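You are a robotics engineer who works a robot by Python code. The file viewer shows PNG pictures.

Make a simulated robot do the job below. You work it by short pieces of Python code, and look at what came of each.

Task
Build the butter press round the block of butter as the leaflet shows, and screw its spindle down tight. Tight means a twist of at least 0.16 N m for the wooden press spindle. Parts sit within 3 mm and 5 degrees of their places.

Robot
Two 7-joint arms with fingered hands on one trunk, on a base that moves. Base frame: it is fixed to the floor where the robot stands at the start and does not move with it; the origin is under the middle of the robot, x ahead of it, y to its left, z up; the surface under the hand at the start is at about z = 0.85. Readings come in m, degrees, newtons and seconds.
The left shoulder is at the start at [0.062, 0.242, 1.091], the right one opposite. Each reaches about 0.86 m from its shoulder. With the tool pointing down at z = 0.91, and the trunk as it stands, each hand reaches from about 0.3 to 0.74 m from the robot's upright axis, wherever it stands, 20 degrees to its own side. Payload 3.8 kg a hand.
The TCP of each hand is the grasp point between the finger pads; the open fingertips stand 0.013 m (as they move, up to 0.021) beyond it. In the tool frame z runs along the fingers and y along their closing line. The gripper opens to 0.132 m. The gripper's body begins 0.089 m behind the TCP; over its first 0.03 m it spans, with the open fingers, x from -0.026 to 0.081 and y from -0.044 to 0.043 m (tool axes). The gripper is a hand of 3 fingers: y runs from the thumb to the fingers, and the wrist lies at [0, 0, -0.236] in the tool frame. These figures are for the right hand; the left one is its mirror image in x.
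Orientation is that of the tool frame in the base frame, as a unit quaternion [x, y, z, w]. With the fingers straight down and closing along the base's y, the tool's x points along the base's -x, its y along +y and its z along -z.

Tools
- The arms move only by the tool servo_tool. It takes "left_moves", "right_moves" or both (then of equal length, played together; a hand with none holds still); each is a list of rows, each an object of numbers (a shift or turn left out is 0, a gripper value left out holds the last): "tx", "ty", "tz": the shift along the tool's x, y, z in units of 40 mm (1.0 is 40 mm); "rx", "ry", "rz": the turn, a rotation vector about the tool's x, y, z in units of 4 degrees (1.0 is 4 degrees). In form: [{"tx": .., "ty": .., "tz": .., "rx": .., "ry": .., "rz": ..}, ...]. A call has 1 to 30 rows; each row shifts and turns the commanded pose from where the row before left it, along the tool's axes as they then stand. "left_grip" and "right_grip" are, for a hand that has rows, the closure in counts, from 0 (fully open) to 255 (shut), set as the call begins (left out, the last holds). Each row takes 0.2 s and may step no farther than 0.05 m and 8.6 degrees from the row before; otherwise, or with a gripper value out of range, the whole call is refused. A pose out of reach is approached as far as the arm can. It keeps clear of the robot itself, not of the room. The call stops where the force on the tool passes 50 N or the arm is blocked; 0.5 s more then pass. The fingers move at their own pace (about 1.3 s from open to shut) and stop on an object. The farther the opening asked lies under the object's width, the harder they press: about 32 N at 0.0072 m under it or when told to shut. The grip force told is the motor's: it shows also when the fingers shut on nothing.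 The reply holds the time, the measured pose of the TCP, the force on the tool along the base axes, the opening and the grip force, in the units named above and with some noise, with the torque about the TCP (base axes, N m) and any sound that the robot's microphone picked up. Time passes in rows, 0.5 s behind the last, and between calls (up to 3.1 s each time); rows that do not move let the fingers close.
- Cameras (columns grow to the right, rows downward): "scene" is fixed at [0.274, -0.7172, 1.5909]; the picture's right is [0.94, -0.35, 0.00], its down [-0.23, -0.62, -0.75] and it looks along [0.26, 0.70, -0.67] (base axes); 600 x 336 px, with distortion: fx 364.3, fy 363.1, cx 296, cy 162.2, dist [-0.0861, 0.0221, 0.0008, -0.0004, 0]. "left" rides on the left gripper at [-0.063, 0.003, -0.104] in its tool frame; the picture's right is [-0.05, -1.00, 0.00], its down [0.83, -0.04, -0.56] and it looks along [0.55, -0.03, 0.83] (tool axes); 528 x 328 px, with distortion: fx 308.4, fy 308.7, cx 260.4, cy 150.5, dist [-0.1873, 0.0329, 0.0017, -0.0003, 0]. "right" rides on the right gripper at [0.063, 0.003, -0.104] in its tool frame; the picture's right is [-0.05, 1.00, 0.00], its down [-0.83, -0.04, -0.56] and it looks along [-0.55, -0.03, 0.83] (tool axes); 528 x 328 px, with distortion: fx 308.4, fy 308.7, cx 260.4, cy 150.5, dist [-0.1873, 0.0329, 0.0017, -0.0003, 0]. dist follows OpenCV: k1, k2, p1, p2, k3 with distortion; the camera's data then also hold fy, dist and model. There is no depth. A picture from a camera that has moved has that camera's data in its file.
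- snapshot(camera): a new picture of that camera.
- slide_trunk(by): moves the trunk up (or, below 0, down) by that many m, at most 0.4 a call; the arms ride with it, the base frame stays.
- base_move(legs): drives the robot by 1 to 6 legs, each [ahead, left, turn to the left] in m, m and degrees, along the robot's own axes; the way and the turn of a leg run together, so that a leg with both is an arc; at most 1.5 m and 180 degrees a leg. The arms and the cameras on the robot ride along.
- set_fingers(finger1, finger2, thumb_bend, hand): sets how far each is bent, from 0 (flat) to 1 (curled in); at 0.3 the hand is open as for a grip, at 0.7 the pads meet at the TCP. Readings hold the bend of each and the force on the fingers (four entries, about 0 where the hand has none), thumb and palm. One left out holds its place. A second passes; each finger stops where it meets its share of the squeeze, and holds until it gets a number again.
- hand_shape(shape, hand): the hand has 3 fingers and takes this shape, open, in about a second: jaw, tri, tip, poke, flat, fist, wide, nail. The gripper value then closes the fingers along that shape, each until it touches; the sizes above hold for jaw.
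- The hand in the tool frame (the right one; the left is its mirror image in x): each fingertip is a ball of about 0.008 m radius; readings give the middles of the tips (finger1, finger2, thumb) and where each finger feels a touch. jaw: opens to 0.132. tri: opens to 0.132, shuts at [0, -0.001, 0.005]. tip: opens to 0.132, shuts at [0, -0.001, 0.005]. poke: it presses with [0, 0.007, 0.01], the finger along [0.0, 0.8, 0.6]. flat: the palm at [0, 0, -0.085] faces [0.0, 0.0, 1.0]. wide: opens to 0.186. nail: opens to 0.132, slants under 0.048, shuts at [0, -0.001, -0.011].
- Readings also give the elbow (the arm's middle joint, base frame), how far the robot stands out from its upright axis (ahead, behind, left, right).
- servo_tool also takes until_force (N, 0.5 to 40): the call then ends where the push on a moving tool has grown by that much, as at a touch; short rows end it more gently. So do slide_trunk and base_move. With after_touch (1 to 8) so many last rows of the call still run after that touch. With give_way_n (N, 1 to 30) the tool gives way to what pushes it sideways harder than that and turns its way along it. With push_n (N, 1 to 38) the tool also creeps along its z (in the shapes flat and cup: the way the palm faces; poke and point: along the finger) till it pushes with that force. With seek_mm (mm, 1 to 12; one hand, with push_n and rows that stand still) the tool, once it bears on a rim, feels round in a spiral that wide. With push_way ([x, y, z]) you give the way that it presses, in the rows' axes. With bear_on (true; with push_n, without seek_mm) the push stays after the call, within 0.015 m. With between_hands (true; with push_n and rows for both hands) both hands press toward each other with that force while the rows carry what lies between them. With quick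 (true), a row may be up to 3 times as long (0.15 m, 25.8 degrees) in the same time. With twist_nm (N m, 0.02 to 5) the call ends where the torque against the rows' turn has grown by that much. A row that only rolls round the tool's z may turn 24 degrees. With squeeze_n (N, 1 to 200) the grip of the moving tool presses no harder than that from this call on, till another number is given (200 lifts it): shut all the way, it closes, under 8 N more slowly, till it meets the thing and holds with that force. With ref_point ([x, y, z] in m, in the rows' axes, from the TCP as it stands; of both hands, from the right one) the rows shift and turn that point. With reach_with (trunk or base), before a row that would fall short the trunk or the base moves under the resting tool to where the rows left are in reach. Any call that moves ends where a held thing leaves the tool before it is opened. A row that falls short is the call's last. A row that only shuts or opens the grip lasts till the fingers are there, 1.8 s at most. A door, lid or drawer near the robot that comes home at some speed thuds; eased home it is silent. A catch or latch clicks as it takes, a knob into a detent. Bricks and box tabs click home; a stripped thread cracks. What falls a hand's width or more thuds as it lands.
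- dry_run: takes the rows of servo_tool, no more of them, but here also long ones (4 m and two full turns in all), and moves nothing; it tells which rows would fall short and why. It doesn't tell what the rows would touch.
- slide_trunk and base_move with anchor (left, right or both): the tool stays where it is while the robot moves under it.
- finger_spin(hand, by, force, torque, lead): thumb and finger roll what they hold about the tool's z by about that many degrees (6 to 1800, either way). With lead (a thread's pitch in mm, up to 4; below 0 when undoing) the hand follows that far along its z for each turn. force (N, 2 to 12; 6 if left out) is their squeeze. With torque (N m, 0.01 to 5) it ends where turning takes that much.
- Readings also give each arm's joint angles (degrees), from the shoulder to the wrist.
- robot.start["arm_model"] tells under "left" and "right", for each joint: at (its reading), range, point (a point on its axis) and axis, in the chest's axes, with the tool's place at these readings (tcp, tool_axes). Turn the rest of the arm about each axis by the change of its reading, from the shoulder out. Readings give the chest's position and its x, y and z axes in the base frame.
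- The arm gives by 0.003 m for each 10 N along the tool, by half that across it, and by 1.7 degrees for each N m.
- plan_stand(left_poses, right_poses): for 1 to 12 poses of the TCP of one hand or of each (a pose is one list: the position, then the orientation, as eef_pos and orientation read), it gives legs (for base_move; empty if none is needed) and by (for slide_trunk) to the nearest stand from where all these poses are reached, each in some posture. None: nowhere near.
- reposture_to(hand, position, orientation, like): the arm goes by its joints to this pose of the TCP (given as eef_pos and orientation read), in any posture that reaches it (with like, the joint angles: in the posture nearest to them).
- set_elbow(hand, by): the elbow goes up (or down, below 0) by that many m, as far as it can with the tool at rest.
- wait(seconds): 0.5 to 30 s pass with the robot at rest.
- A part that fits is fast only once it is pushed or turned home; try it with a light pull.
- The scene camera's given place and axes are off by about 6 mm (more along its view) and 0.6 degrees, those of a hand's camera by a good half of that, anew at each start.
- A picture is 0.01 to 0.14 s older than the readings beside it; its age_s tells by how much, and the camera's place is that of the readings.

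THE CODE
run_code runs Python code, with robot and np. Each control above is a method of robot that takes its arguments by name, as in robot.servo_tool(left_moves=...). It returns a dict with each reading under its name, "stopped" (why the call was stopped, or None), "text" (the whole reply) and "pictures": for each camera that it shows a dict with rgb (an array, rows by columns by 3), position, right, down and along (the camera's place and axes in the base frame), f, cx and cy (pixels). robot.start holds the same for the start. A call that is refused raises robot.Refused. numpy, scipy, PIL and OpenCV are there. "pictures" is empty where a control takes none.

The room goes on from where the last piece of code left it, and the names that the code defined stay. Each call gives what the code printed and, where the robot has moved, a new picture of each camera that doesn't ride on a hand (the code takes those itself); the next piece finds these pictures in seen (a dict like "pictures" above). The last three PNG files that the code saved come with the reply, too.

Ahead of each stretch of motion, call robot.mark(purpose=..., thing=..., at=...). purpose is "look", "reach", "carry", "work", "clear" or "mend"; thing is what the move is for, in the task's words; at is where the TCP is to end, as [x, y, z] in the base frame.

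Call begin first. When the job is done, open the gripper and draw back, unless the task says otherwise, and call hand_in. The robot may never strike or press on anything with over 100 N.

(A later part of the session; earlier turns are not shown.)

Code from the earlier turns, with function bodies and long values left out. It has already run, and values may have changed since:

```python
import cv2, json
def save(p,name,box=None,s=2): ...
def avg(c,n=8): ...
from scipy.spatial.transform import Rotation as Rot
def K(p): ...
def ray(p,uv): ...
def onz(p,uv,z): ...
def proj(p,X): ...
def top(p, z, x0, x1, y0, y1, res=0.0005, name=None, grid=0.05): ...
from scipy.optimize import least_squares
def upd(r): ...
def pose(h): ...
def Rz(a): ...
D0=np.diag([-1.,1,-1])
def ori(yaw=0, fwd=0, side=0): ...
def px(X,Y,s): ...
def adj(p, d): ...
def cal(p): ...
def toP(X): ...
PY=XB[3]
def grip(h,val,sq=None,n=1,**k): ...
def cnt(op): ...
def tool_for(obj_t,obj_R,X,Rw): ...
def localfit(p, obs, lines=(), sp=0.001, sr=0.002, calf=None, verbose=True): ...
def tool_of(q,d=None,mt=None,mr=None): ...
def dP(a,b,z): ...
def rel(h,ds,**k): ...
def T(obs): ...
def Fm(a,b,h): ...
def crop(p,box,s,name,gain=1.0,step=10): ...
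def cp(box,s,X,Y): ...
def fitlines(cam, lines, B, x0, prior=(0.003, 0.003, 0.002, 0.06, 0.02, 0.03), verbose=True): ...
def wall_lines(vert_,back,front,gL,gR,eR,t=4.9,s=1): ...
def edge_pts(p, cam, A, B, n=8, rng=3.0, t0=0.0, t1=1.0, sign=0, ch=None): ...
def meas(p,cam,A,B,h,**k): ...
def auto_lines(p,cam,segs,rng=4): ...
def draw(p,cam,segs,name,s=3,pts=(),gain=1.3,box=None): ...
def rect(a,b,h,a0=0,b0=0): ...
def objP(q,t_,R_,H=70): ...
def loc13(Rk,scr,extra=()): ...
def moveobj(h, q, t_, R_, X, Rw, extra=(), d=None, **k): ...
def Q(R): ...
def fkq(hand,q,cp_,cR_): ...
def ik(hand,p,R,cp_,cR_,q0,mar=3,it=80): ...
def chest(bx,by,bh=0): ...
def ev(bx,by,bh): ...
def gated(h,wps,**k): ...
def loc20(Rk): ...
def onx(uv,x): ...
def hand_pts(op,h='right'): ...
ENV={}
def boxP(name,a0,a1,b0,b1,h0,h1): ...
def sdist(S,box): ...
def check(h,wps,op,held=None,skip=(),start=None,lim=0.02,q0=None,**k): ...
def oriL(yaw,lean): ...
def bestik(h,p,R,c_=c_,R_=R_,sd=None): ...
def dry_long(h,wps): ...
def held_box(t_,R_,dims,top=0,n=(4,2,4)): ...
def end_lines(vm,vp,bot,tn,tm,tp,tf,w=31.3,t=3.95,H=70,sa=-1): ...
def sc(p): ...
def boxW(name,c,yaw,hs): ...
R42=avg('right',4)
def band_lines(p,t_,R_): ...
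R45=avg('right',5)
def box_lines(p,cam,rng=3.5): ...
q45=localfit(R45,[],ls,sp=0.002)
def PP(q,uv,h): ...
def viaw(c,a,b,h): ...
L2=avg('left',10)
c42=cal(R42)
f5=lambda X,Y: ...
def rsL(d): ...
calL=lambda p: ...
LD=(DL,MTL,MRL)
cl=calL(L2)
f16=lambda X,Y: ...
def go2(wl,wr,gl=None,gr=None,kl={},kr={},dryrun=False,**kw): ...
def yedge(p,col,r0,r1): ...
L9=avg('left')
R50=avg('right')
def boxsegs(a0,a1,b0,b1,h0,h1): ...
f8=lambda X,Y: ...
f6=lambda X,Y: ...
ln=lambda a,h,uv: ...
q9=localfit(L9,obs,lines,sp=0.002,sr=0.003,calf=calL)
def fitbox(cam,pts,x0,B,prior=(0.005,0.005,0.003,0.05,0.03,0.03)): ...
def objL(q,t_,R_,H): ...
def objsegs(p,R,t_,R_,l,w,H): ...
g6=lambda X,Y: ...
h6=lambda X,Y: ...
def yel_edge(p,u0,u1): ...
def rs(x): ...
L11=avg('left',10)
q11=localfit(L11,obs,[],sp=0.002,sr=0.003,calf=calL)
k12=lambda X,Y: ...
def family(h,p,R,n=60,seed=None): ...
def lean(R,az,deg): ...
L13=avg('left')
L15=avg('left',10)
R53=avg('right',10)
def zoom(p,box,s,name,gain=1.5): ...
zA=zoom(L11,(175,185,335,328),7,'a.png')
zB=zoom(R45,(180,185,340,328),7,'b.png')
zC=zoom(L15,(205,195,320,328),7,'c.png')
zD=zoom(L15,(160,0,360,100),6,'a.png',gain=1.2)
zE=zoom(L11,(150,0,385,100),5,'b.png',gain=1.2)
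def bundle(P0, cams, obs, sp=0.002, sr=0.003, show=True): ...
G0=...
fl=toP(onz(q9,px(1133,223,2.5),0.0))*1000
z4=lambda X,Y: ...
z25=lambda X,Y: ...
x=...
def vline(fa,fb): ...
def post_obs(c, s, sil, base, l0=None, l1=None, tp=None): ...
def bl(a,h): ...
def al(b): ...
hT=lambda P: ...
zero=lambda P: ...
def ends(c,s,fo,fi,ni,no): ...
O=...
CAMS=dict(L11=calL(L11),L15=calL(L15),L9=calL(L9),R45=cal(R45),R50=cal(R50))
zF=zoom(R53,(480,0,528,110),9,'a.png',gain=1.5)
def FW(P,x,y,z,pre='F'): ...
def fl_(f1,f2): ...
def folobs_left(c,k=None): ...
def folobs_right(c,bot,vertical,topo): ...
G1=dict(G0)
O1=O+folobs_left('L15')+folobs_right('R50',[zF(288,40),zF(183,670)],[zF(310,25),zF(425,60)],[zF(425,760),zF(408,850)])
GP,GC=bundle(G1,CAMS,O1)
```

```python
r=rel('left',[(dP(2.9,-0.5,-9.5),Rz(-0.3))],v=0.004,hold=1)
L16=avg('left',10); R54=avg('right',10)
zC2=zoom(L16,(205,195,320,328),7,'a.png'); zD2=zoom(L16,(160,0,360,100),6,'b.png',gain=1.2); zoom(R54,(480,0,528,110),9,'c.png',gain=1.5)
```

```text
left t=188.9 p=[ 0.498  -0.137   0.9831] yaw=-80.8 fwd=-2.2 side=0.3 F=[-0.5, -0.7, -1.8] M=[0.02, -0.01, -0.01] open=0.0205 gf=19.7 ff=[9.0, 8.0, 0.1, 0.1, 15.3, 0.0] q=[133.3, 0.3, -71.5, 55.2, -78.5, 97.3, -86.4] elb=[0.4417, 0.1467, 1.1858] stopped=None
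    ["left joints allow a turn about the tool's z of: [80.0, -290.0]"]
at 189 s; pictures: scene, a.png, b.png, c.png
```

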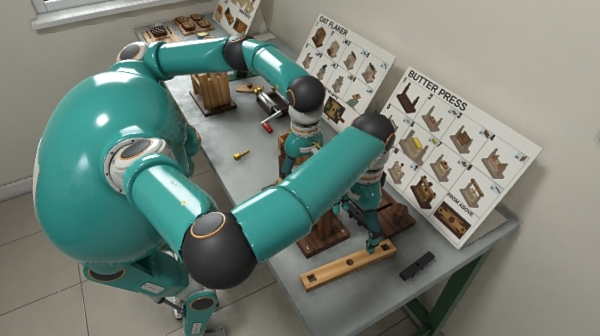

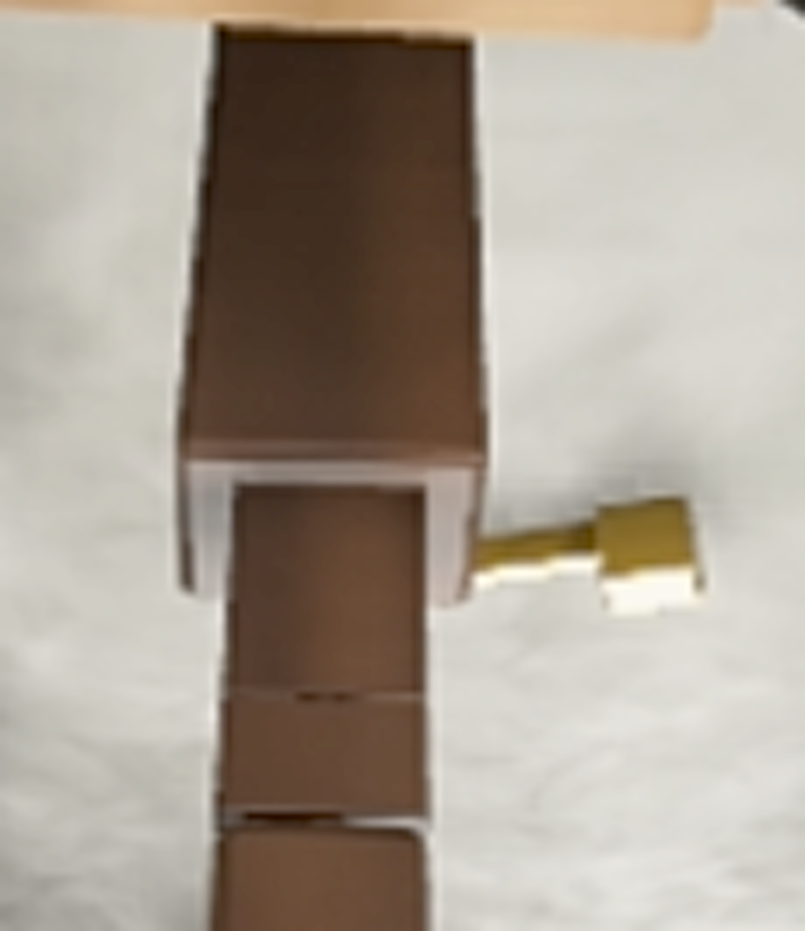

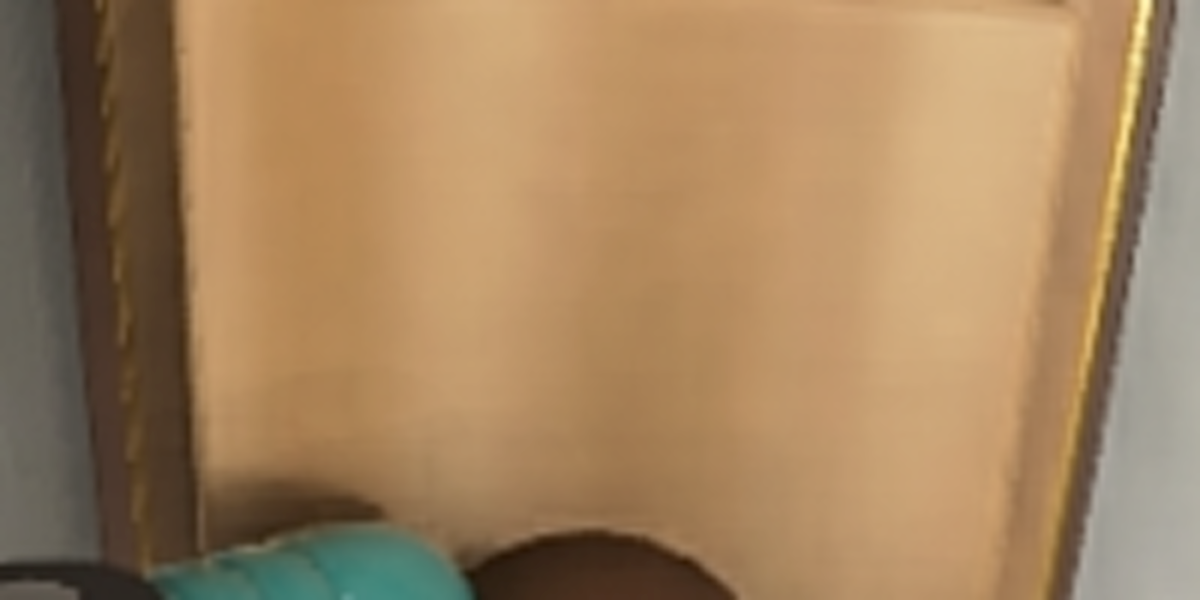

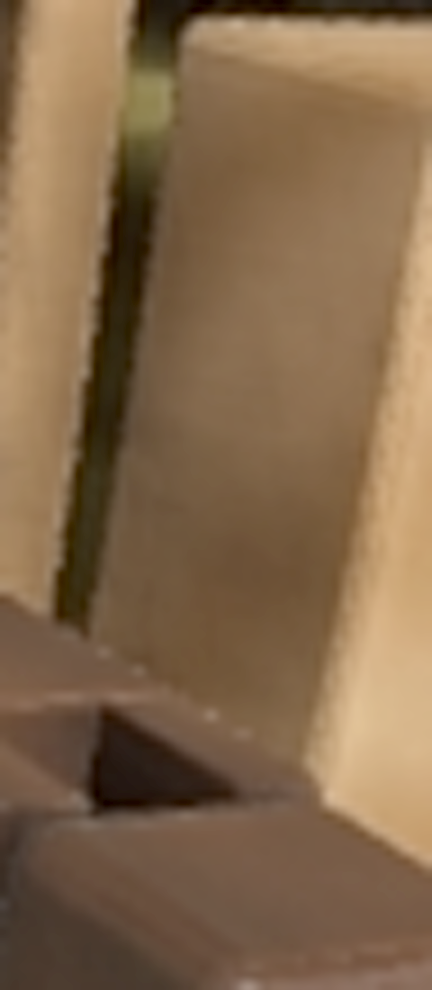

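```python
G2={k:(GP[k],0.15 if k not in('fa','fb') else 2) for k in G0}; G2.update(Fa=(0,5),Fb=(0,5),Fh=(95,2),Fy=(0,2),Fp=(0,.6),Fr=(0.5,.6),W=(54.2,0.3),L=(97.7,.7),T=(22.8,.6))
O2=[o for o in O if o[0]=='R50']+folobs_left('L16')+folobs_right('R50',[zF(180,60),zF(90,620)],[zF(200,52),zF(410,110)],[zF(425,150),zF(305,760)])
O2+=post_obs('L16',1,([zC(215,35),zC(180,440)],[zC(474,45),zC(486,450)]),(zC(235,483),zC(425,490)),(zC(222,692),zC(427,698)),(zC(217,818),zC(428,823)))
O2+=[('L16',bl(lambda P:61.1,zero),u,1) for u in (zD(56,20),zD(100,540))]+[('L16',bl(lambda P:-61.1,zero),u,1) for u in (zD(1174,20),zD(1072,580))]+[('L16',lambda P:(P['pa'],P['pbb'],P['ph']),zC(690,497))]
from numpy.linalg import norm
def track(p0,u,p1,guess,hw=7,sr=6):
    g0=p0['rgb'].mean(2).astype(np.float32); g1=p1['rgb'].mean(2).astype(np.float32)
    T_=cv2.getRectSubPix(g0,(2*hw+1,)*2,tuple(map(float,u))); S_=cv2.getRectSubPix(g1,(2*(hw+sr)+1,)*2,tuple(map(float,guess)))
    m=cv2.matchTemplate(S_,T_,cv2.TM_CCOEFF_NORMED); j,i=np.unravel_index(m.argmax(),m.shape); i=min(max(i,1),2*sr-1); j=min(max(j,1),2*sr-1)
    par=lambda a,b,c:0.5*(a-c)/(a-2*b+c)
    return np.array(guess)+[i-sr+par(*m[j,i-1:i+2]),j-sr+par(*m[j-1:j+2,i])]
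for fn,u in ((lambda P:(P['s1a'],P['s1b'],P['sh']),z4(229,165)),(lambda P:(P['s2a'],P['s2b'],P['sh']),z4(271,161)),(lambda P:(P['fa'],P['fb'],-871.9),z25(1139,193))):
    O2.append(('L16',fn,track(L15,u,L16,proj(calL(L16),Fm(*fn(GP)))[0],hw=5)))
GP2,GC2=bundle(G2,dict(L16=calL(L16),R50=cal(R50)),O2)
print('foot',FW(GP2,0,0,-GP2['T']))
```

```text
pw=12.50±0.11, pb=96.71±0.14, hs=108.20±0.13, tw=7.73±0.08, h0=127.21±0.13, h1=137.54±0.13, ht=151.37±0.15, hw=3.79±0.13, hT=69.72±0.15, ao=37.64±0.15, ai=28.21±0.15, bo=69.30±0.15, eiL=49.90±0.15, eiR=49.65±0.14, et=8.33±0.14, s1a=158.74±0.15, s1b=-0.52±0.15, s2a=148.41±0.16, s2b=-0.69±0.15, sh=-5.10±0.15, pa=-68.58±0.15, pbb=286.57±0.15, ph=-21.34±0.15, fa=-799.04±1.81, fb=315.21±1.75, Fa=0.18±0.20, Fb=-0.02±0.54, Fh=95.18±0.52, Fy=-0.19±0.21, Fp=-0.03±0.42, Fr=0.59±0.39, W=54.20±0.22, L=97.51±0.55, T=22.71±0.43
L16 [ 0.4  0.2 -0.5] [-0.06  0.06 -0.36] [-0.2] [-0.2] [0.5] [0.2] [-0.1] [-0.7] [0.1] [-0.5] [0.1] [-0.] [0.1] [0.5] [0.] [-0.] [0.] [0.4-0.2] [0.1-0.2] [0.3-0.1] [-0.10.] [-0.2-0.] [-0.20.2] [0.4] [0.8] [0.2] [0.5] [-0.5-0.1] [-0.0.1] [-0.80.6] [0.20.2]
R50 [1.  0.8 1.3] [-0.05  0.15 -0.07] [0.40.3] [1.1-0.2] [0.20.2] [-0.50.5] [0.3-0.1] [1.70.6] [-1.5-0.1] [0.-0.7] [-0.6-0.5] [-1.20.2] [-1.20.2] [0.2-0.2] [0.1-0.5] [-1.3-0.2] [-1.8-2.] [0.1.] [2.71.6] [0.1] [-0.1] [-0.] [-0.4] [-0.3] [0.2] [-0.7] [-0.7] [0.3] [0.2]
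foot [ 0.18799628  0.20934862 72.4712503 ]
at 189 s; pictures: none, as the robot has not moved
```

```python
robot.mark(purpose='carry',thing='follower',at=list(pose('left')[0]-[0,0,0.0215]))
r=rel('left',[dP(-0.15,-0.2,-25)],v=0.003,ease=False,until_force=3.5)
L17=avg('left',10); R55=avg('right',10); save(L17,'a.png',s=2.5); zoom(R55,(440,0,528,110),8,'b.png',gain=1.5)
```

```text
left t=191.4 p=[ 0.498  -0.1379  0.9639] yaw=-80.7 fwd=-2.2 side=0.3 F=[0.8, 0.2, 0.0] M=[-0.03, 0.0, 0.0] open=0.0209 gf=20.3 ff=[10.8, 8.0, 0.1, 0.0, 16.8, 0.1] q=[131.3, 0.2, -72.8, 56.9, -79.5, 95.5, -85.6] elb=[0.4447, 0.1482, 1.1762] stopped=stopped in row 9 (left hand): the force on the tool changed by as much as was asked; the commanded pose now lies on the row's line, as far along as the tool got
    ["left joints allow a turn about the tool's z of: [80.0, -260.0]", "stopped in row 9 (left hand): the force on the tool changed by as much as was asked; the commanded pose now lies on the row's line, as far along as the tool got"]
at 191 s; pictures: scene, a.png, b.png
```

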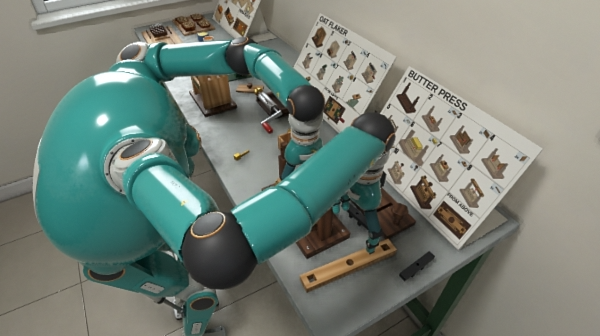

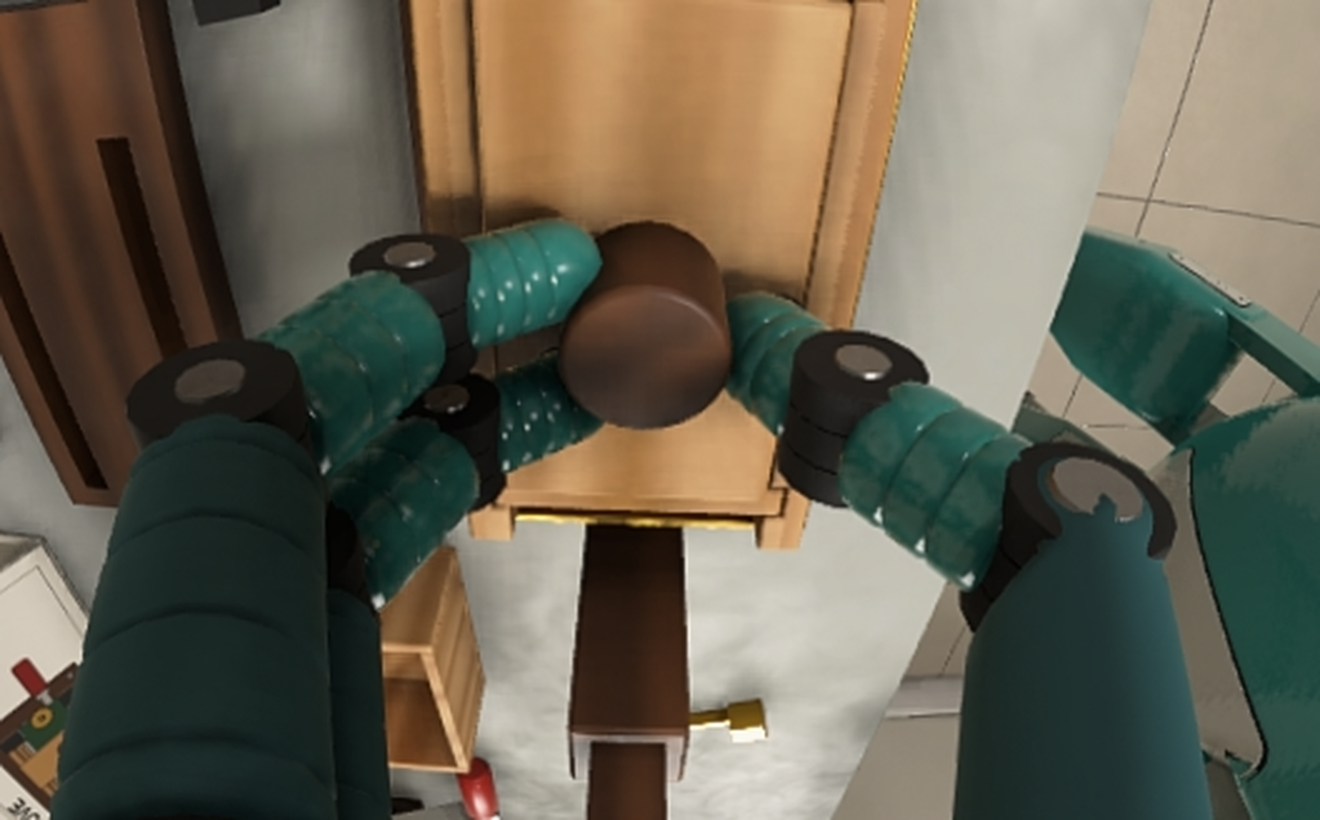

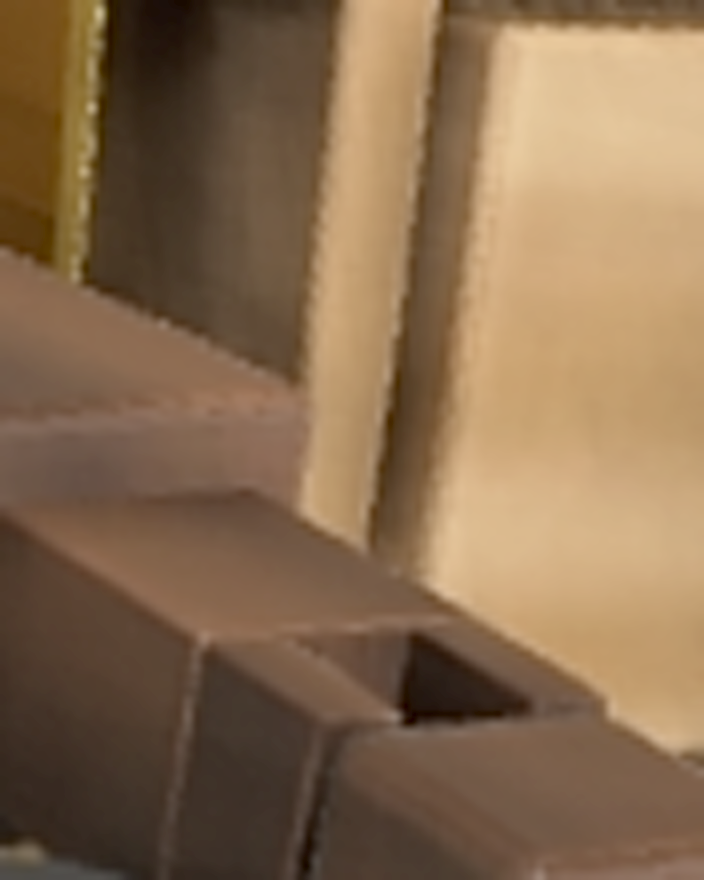

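```python
zP=zoom(L2,(478,98,528,148),18,'a.png',gain=1.2)
zQ=zoom(R42,(212,195,305,250),12,'b.png',gain=1.2)
print('nut',onz(cl,px(1220,467,2.5),0.862),'drawer',ENV['drawer'])
top(cl,0.85,0.52,0.80,0.08,0.42,res=0.0004,name='c.png',grid=0.02)
```

```text
nut [0.58959619 0.19345857 0.862     ] drawer (array([0.56378994, 0.11255673, 0.88339045]), array([[ 0.98526382, -0.17104154,  0.        ],
       [ 0.17104154,  0.98526382,  0.        ],
       [ 0.        ,  0.        ,  1.        ]]), array([0.045 , 0.05  , 0.0335]))
at 191 s; pictures: a.png, b.png, c.png
```

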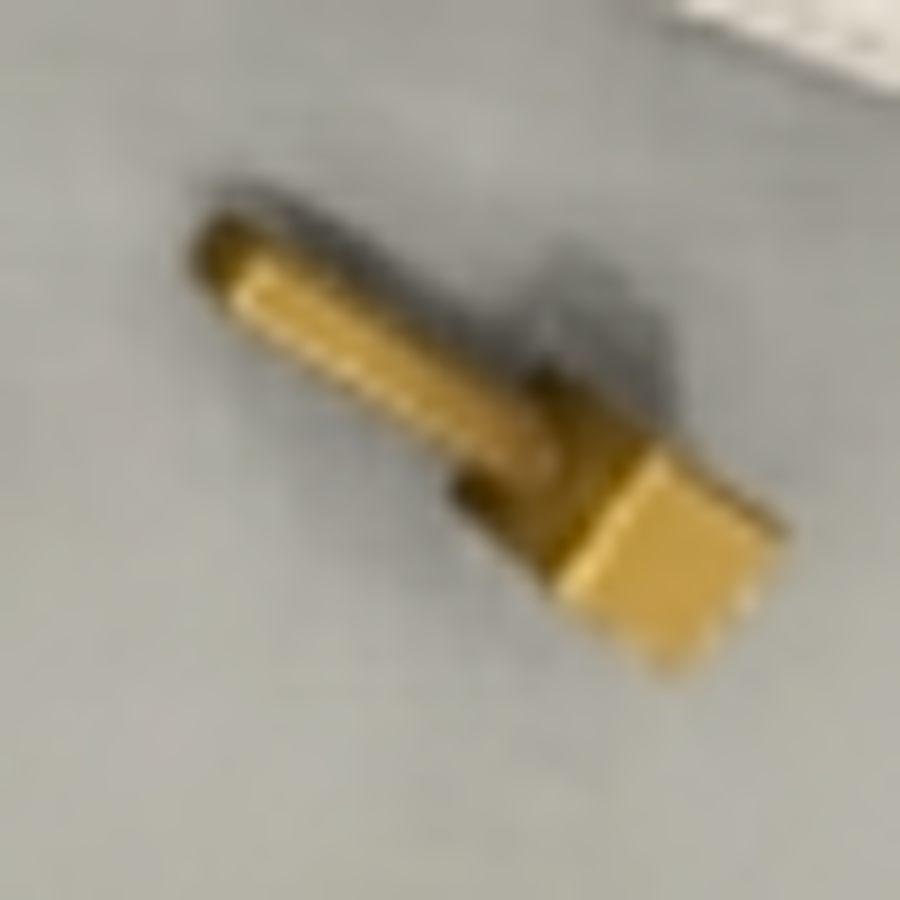

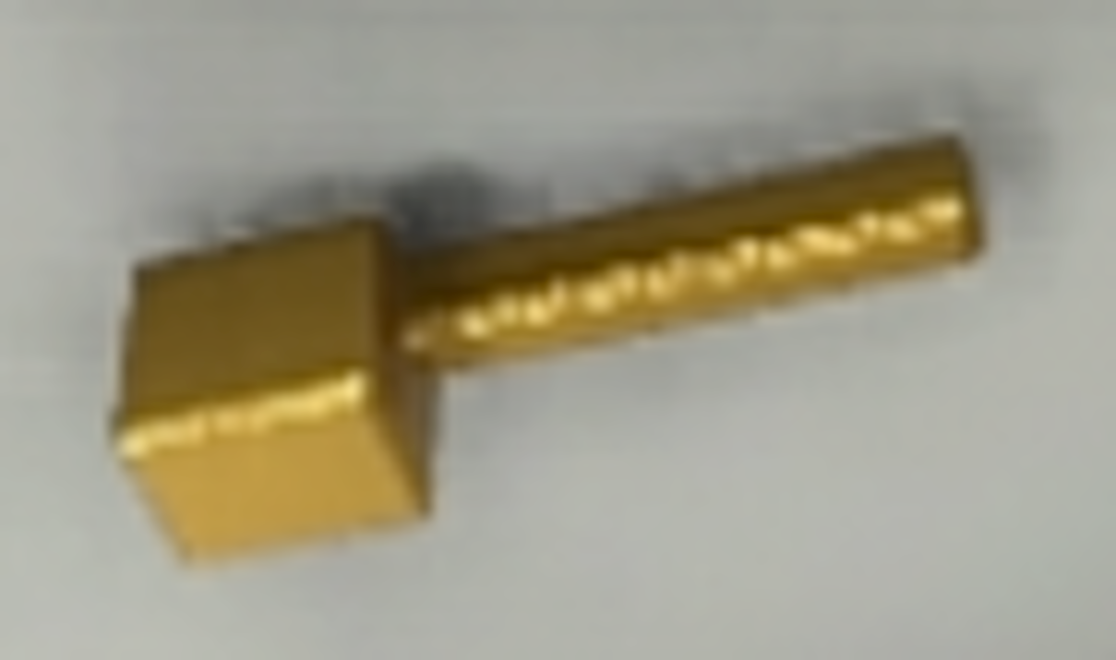

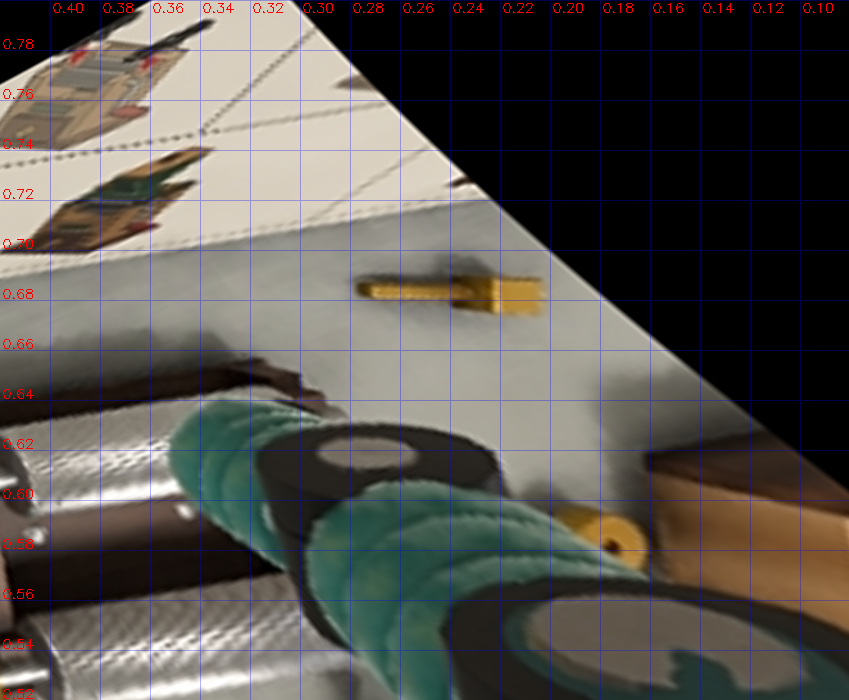

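```python
def PW(P,x,y,z,pre): 
    c,s=np.cos(np.radians(P[pre+'y'])),np.sin(np.radians(P[pre+'y'])); return np.array([P[pre+'a']+c*x-s*y,P[pre+'b']+s*x+c*y,-21.9+z])
def pp(pre,f): return lambda P:PW(P,*f(P),pre)
x1=toP(onz(c42,zQ(280,470),0.864))*1000; x2=toP(np.array([0.683,0.232,0.85]))*1000
PG=dict(Aa=(x1[0],4),Ab=(x1[1],4),Ay=(14,4),Ba=(x2[0],4),Bb=(x2[1],4),By=(78,4),l=(15,2),w=(14,2),h=(14,2),sl=(38,3),sw=(6,1.5),s0=(0.5,1.5),s1=(6.5,2))
OP=[('R42',pp('A',f),zQ(*u),0.4) for f,u in [(lambda P:(-P['l']/2,P['w']/2,0),(135,270)),(lambda P:(P['l']/2,P['w']/2,0),(383,212)),(lambda P:(-P['l']/2,P['w']/2,P['h']),(108,432)),(lambda P:(P['l']/2,P['w']/2,P['h']),(368,378)),(lambda P:(-P['l']/2,-P['w']/2,P['h']),(182,572)),(lambda P:(P['l']/2,-P['w']/2,P['h']),(433,520)),
  (lambda P:(P['l']/2+P['sl'],P['sw']/2,P['s0']),(958,132)),(lambda P:(P['l']/2+P['sl'],-P['sw']/2,P['s1']),(985,260)),(lambda P:(P['l']/2+P['sl'],P['sw']/2,P['s1']),(965,200)),(lambda P:(P['l']/2,P['sw']/2,P['s1']),(400,325))]]
OP+=[('R42',lambda P:[PW(P,10,P['sw']/2,P['s0'],'A'),PW(P,40,P['sw']/2,P['s0'],'A')],zQ(480,240),.4),('R42',lambda P:[PW(P,10,-P['sw']/2,P['s1'],'A'),PW(P,40,-P['sw']/2,P['s1'],'A')],zQ(480,372),.4)]
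OP+=[('L2',pp('B',f),zP(*u),0.5) for f,u in [(lambda P:(P['l']/2,P['w']/2,0),(443,492)),(lambda P:(P['l']/2,-P['w']/2,0),(545,365)),(lambda P:(P['l']/2,P['w']/2,P['h']),(550,592)),(lambda P:(P['l']/2,-P['w']/2,P['h']),(660,452)),(lambda P:(-P['l']/2,P['w']/2,P['h']),(675,688)),(lambda P:(-P['l']/2,-P['w']/2,P['h']),(790,540)),
  (lambda P:(P['l']/2+P['sl'],P['sw']/2,P['s0']),(185,262)),(lambda P:(P['l']/2+P['sl'],-P['sw']/2,P['s0']),(228,203)),(lambda P:(P['l']/2+P['sl'],P['sw']/2,P['s1']),(228,308)),(lambda P:(P['l']/2+P['sl'],-P['sw']/2,P['s1']),(270,255))]]
PP_,_=bundle(PG,dict(R42=c42,L2=cl),OP,sp=0.0007,sr=0.001)
P1=Fm(PP_['Aa'],PP_['Ab'],-21.9); P2=Fm(PP_['Ba'],PP_['Bb'],-21.9); Y1=PP_['Ay']+PY; Y2=PP_['By']+PY; print(P1,Y1,P2,Y2)
```

```text
Aa=-61.08±0.74, Ab=289.57±1.05, Ay=16.71±0.47, Ba=242.70±0.92, Bb=331.16±1.28, By=78.16±0.56, l=17.54±0.29, w=13.55±0.36, h=14.71±0.35, sl=37.92±0.29, sw=5.52±0.36, s0=0.21±0.49, s1=6.43±0.42
R42 [ 0.  -0.  -0.2] [ 0.01 -0.   -0.  ] [-0.4-0.2] [-0.30.1] [0.10.2] [0.30.2] [0.2-0.3] [0.5-0.2] [-0.10.1] [0.0.] [0.10.1] [-0.30.1] [0.] [0.2]
L2 [0. 0. 0.] [-0.  0.  0.] [-0.30.4] [0.1-0.4] [0.10.4] [0.30.1] [0.1-0.3] [-0.10.1] [-0.30.2] [-0.20.1] [0.-0.1] [0.3-0.6]
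[0.39082537 0.13791968 0.84999045] 26.559125977067655 [0.68301554 0.23085065 0.84999045] 88.01277315017192
at 191 s; pictures: none, as the robot has not moved
```

```python
qR=GC['R50']; s=2.5
for h in (-1.5,-0.5,0.5):
    print(h,'hole',PP(qR,px(630.5,146,s),h),'sq',[PP(qR,px(*u,s),h)[:2] for u in [(623,393),(672,391),(672,429),(626,431)]],'end',[PP(qR,px(*u,s),h)[:2] for u in [(604,459),(699,455)]],'sides',[PP(qR,px(*u,s),h)[:2] for u in [(557,2),(687,2)]])
pR,RR=tool_of(qR); print(toP(pR)*1000,Rot.from_matrix(RR@D0).as_euler('ZYX',degrees=True),toP(pose('right')[0])*1000)
zH=zoom(R50,(225,145,295,190),14,'a.png',gain=1.2); zI=zoom(R50,(220,35,290,80),14,'b.png',gain=1.2)
```

```text
-1.5 hole [  12.7 -188.5   -1.5] sq [array([ 100.5, -204.5]), array([ 102.2, -187.1]), array([ 118.9, -189.2]), array([ 117.4, -206.1])] end [array([ 129.3, -216.4]), array([ 132.6, -180.6])] sides [array([ -31.8, -202.5]), array([ -26.5, -166.7])]
-0.5 hole [  12.4 -188.4   -0.5] sq [array([  99.8, -204.4]), array([ 101.5, -187.1]), array([ 118.2, -189.1]), array([ 116.6, -206. ])] end [array([ 128.5, -216.2]), array([ 131.8, -180.6])] sides [array([ -31.9, -202.4]), array([ -26.6, -166.7])]
0.5 hole [  12.1 -188.4    0.5] sq [array([  99.2, -204.3]), array([ 100.8, -187. ]), array([ 117.4, -189.1]), array([ 115.9, -205.8])] end [array([ 127.7, -216.1]), array([ 131. , -180.5])] sides [array([ -32. , -202.3]), array([ -26.7, -166.8])]
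[  13.22130347 -182.54026497  124.62746321] [4.74717506 0.3598351  0.13223511] [  11.8708984  -184.00227765  123.9095538 ]
at 191 s; pictures: a.png, b.png
```

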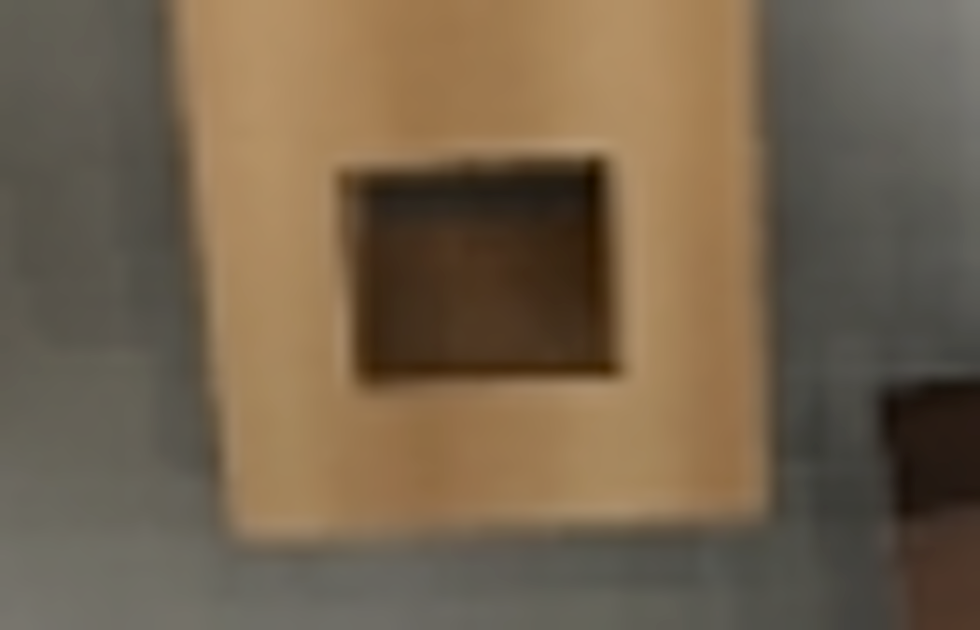

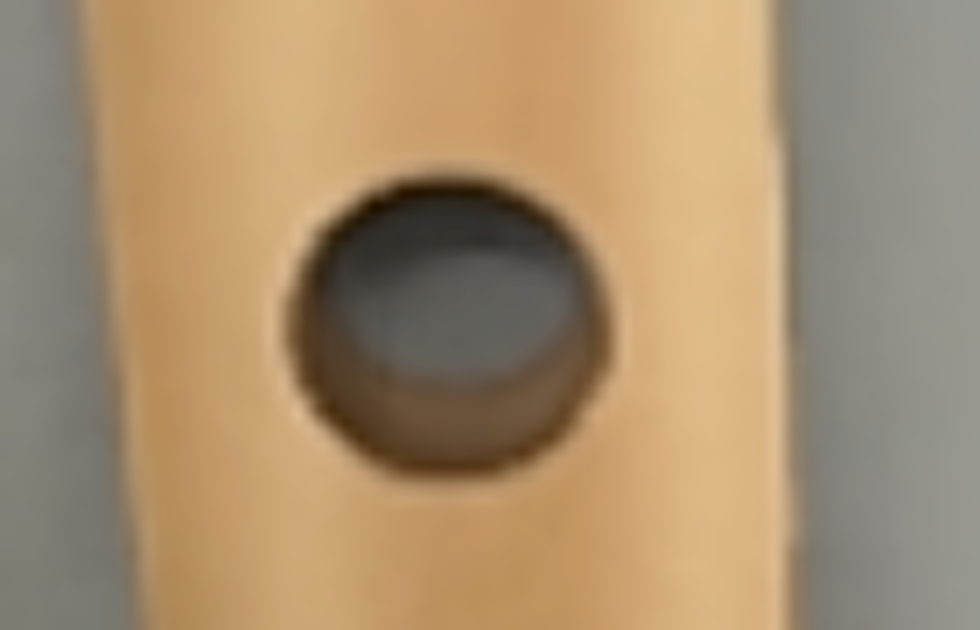

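```python
boxP('box',-41,41,-73,73,0,74); boxP('boss',-13,13,-13,13,70,97)
boxW('nut',(0.590,0.193,0.858),0,(0.013,0.013,0.01))
pl,Rl=pose('left'); pr,Rr=pose('right')
wl=[(pl+[0,0,0.04],Rl),(Fm(55,15,180),ori(-68)),(np.array([0.60,0.08,1.05]),ori(10)),(P2+[-0.02,-0.005,0.11],ori(Y2-8)),(P2+[-0.001,0,0.055],ori(Y2))]
dv=Fm(12.2,-188.4,-4.5)-pR
wr=[(pr+dv*[1,1,0.3],ori(4.9)),(pr+dv,ori(4.9))]
check('left',wl+[(P2+[0,0,0.0145],ori(Y2))],0.034,lim=0.025); check('right',wr,0.054,lim=0.025)
go2(wl,wr,kl=dict(v=0.035,w=8),kr=dict(v=0.015),dryrun=True)
```

```text
ik err 0.3 q [112.  52. -87.  80. -81.  80.  50.] | boss-f1 2@0.00, boss-f2 2@0.00, table-th 2@0.99, table-f2 2@0.99, table-f1 2@0.99, boss-th 7@0.00, box-f1 18@0.00, box-th 18@0.00, box-f2 18@0.00, wallN-th 22@0.00, wallF-f1 22@0.00, wallF-f2 23@0.00, leaflet2-th 24@0.99
ik err 0.2 q [ 114.  100. -102.  110.  100.  -72.  -65.] | table-th 4@0.93, table-f2 4@0.93, table-f1 4@0.93, base-f1 18@0.93, base-f2 20@0.93, postR-f1 21@0.40, tenonR-f1 22@0.07
26 11 every row is in reach
left fingertips at the last pose, as now bent (base frame): [[0.664, 0.245, 0.901], [0.665, 0.221, 0.901], [0.697, 0.232, 0.902]]
right fingertips at the last pose, as now bent (base frame): [[0.527, -0.266, 0.862], [0.551, -0.264, 0.862], [0.548, -0.379, 0.863]]
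at 191 s; pictures: scene
```

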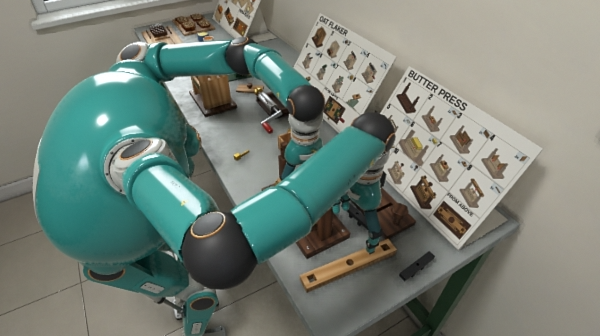

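```python
robot.mark(purpose='clear',thing='follower',at=list(pl+[0,0,0.04]))
grip('left',cnt(0.044))
pl,Rl=pose('left')
wl=[(pl+[0,0,0.04],Rl),(Fm(55,15,180),ori(-68)),(np.array([0.60,0.08,1.05]),ori(10)),(P2+[-0.018,-0.005,0.115],ori(Y2))]
robot.mark(purpose='reach',thing='beam and second pin',at=list(pR+dv))
r=go2(wl,wr,gr=cnt(0.054),kl=dict(v=0.035,w=8),kr=dict(v=0.012))
r=upd(robot.hand_shape(shape='tip',hand='left')); print(r['left_fingertips'],r['left_opening'],r['left_bend'])
L18=avg('left',8); R56=avg('right',8); save(L18,'a.png',s=2.5); save(R56,'b.png',s=2.5)
```

```text
left t=192.7 p=[ 0.4982 -0.1377  0.9639] yaw=-80.7 fwd=-2.2 side=0.3 F=[0.0, -0.1, -0.3] M=[0.04, 0.02, 0.02] open=0.0432 gf=0.1 ff=[0.0, 0.1, 0.0, 0.0, 0.0, 0.0] q=[131.2, 0.3, -72.8, 56.9, -79.5, 95.5, -85.6] elb=[0.4427, 0.1493, 1.1744] stopped=None
    ["left joints allow a turn about the tool's z of: [80.0, -260.0]"]
   tips [[-0.0119, 0.0299, 0.0053], [0.0122, 0.0296, 0.0049], [0.0, -0.0312, 0.0042]]
25 13 every row is in reach
left fingertips at the last pose, as now bent (base frame): [[0.635, 0.24, 0.959], [0.634, 0.216, 0.959], [0.695, 0.226, 0.96]]
right fingertips at the last pose, as now bent (base frame): [[0.526, -0.266, 0.862], [0.55, -0.264, 0.862], [0.548, -0.379, 0.863]]
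left t=198.2 p=[0.665  0.2258 0.9648] yaw=88.1 fwd=0.1 side=0.2 F=[-0.4, 0.4, 0.3] M=[-0.01, 0.01, -0.01] open=0.0431 gf=0.1 ff=[0.0, 0.0, 0.0, 0.0, 0.0, 0.1] q=[120.9, 55.1, -83.2, 83.0, -75.3, 90.0, 51.9] elb=[0.4661, 0.4497, 1.194] stopped=None
    ["left joints allow a turn about the tool's z of: [220.0, -120.0]", "right joints allow a turn about the tool's z of: [230.0, -100.0]"]
right t=198.2 p=[ 0.5436 -0.3218  0.8676] yaw=4.6 fwd=-0.1 side=-0.1 F=[-0.5, 0.1, 0.5] M=[0.01, -0.02, -0.03] open=0.0534 gf=0.0 ff=[0.0, 0.1, 0.0, 0.1, 0.0, 0.0] q=[111.1, 100.6, -98.2, 110.0, 100.1, -72.4, -64.0] elb=[0.2824, -0.4404, 1.1898] stopped=None
    ["left joints allow a turn about the tool's z of: [220.0, -120.0]", "right joints allow a turn about the tool's z of: [230.0, -100.0]"]
[[-0.0121, 0.0732, 0.0048], [0.0123, 0.0731, 0.0061], [-0.0004, -0.0741, 0.0052]] 0.1249 [0.31, 0.31, 0.33]
at 199 s; pictures: scene, a.png, b.png
```

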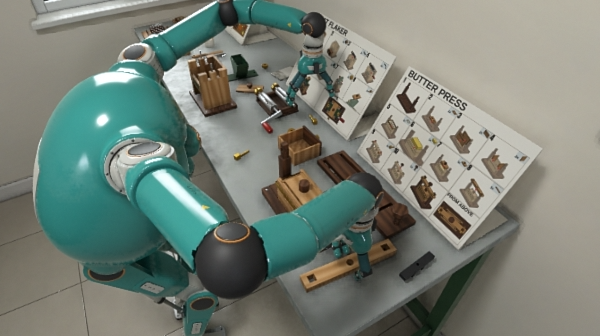

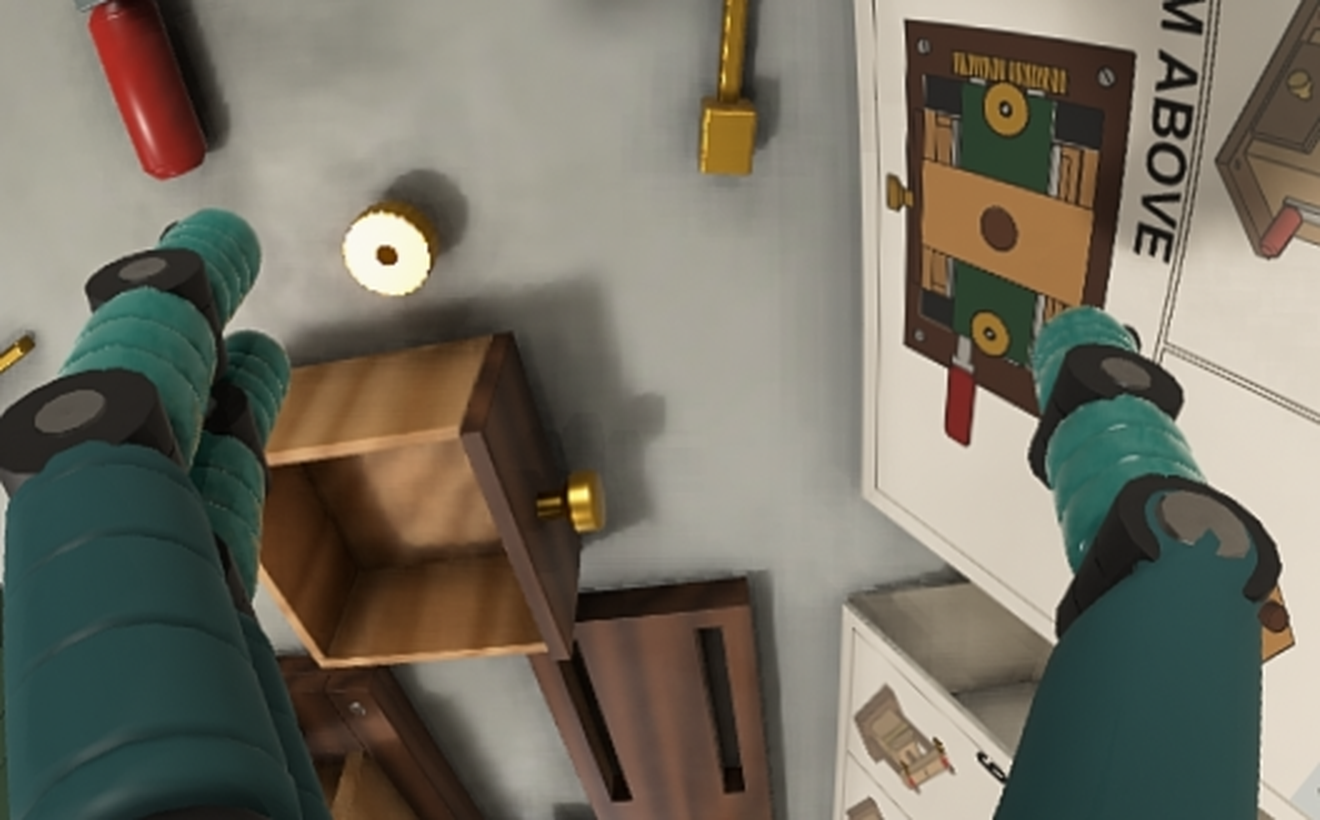

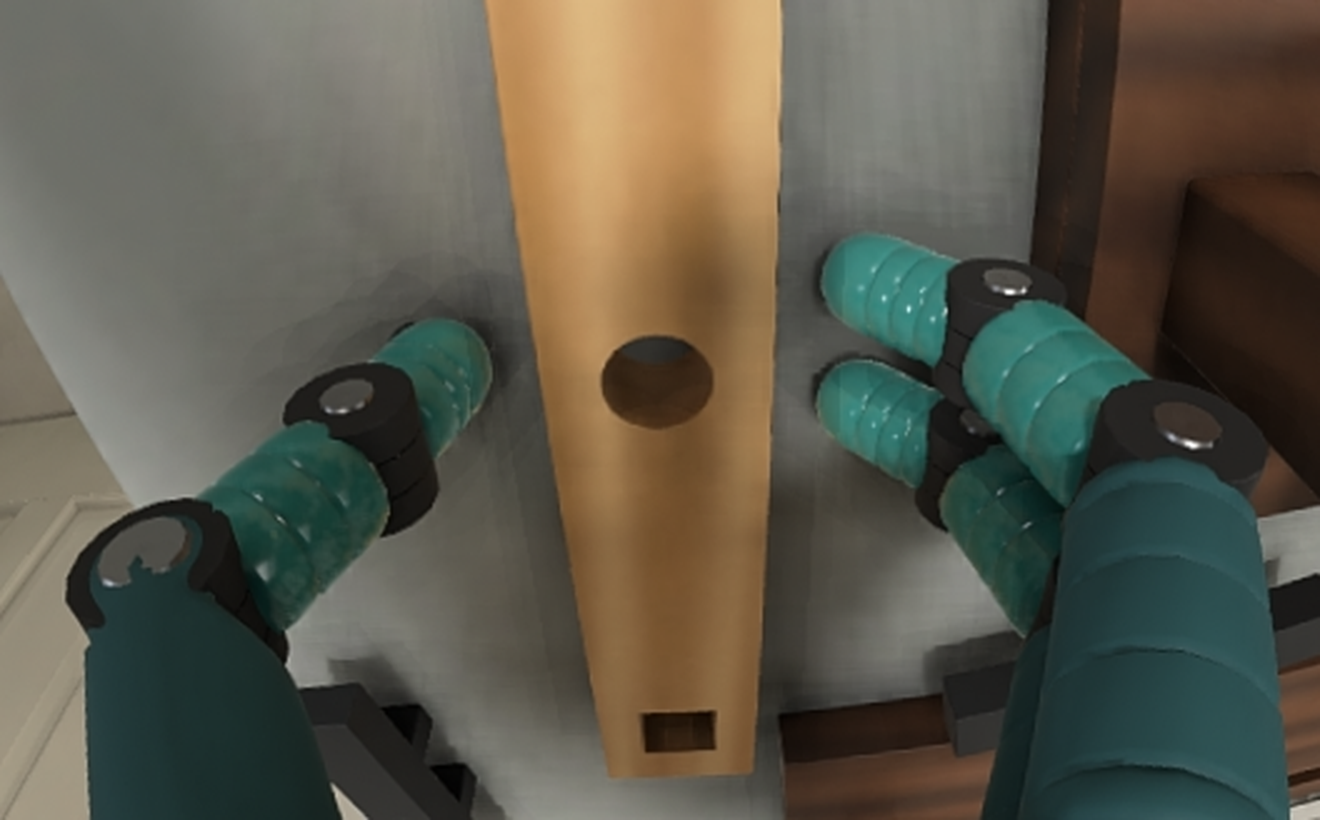

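```python
c18=calL(L18); s=2.5
H=np.array([onz(c18,px(*u,s),0.8647) for u in [(702,112),(757,113),(752,175),(699,173)]]); sh=[onz(c18,px(*u,s),0.856) for u in [(729,95),(736,2)]]
print(H.mean(0),norm(H[0]-H[1]),norm(H[1]-H[2]),np.degrees(np.arctan2(*(sh[1]-H.mean(0))[1::-1])),sh)
pt,Rt=tool_of(c18,*LD); print(pt)
c56=cal(R56); pR,RR=tool_of(c56); X=onz(c56,px(657.5,382,s),0.872); print('beam hole in tool',(X-pR)@RR*1000,(onz(c56,px(679.5,731,s),0.872)-pR)@RR*1000)
P2h=H.mean(0)
pl,Rl=pose('left'); pr,Rr=pose('right')
robot.mark(purpose='reach',thing='second pin and beam',at=list(P2h+[0,0,0.022]))
r=go2([(pl+[0.008,0.003,-0.02],ori(Y2)),(pl+P2h+[0,0,0.022]-pt,ori(Y2))],[(pr,Rr)],gl=cnt(0.032),gr=255,kl=dict(v=0.012),squeeze_n=26)
print(r['left_fingertips'],r['right_fingertips'])
L19=avg('left',8); R57=avg('right',8); save(L19,'a.png',s=2.5); save(R57,'b.png',s=2.5)
```

```text
[0.68337818 0.22995996 0.8647    ] 0.014407321133534755 0.017083265743207662 88.42704655182679 [array([0.68387797, 0.24102826, 0.856     ]), array([0.68435637, 0.26558209, 0.856     ])]
[0.66428691 0.22573066 0.96399456]
beam hole in tool [ 1.63976198 -0.0770024  -5.44435   ] [-93.06268926   0.77551073  -5.51603612]
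9 1 every row is in reach
left fingertips at the last pose, as now bent (base frame): [[0.611, 0.246, 0.881], [0.61, 0.222, 0.88], [0.758, 0.228, 0.883]]
right fingertips at the last pose, as now bent (base frame): [[0.528, -0.287, 0.861], [0.552, -0.285, 0.862], [0.546, -0.357, 0.863]]
left t=201.4 p=[0.6845 0.2309 0.8866] yaw=87.9 fwd=0.0 side=-0.2 F=[0.0, 0.1, 0.1] M=[-0.01, -0.04, 0.03] open=0.0306 gf=0.0 ff=[0.0, 0.0, 0.0, 0.0, 0.1, 0.0] q=[113.8, 52.4, -85.2, 80.3, -80.4, 82.9, 49.7] elb=[0.4777, 0.4466, 1.1535] stopped=None
    ["left joints allow a turn about the tool's z of: [220.0, -120.0]", "right joints allow a turn about the tool's z of: [230.0, -100.0]"]
right t=201.4 p=[ 0.5437 -0.3218  0.8672] yaw=4.6 fwd=-0.1 side=-0.1 F=[0.2, -0.3, -0.3] M=[0.01, -0.03, 0.02] open=0.0312 gf=25.6 ff=[12.8, 12.0, 0.1, 0.0, 24.9, 0.1] q=[111.0, 100.6, -98.2, 110.0, 100.1, -72.4, -64.0] elb=[0.2824, -0.4404, 1.1898] stopped=None
    ["left joints allow a turn about the tool's z of: [220.0, -120.0]", "right joints allow a turn about the tool's z of: [230.0, -100.0]"]
[[-0.011, 0.0209, 0.0037], [0.0124, 0.0194, 0.0051], [0.0004, -0.0238, 0.0029]] [[0.0121, 0.0224, 0.0056], [-0.0119, 0.023, 0.0047], [-0.0003, -0.0245, 0.0043]]
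at 201 s; pictures: scene, a.png, b.png
```

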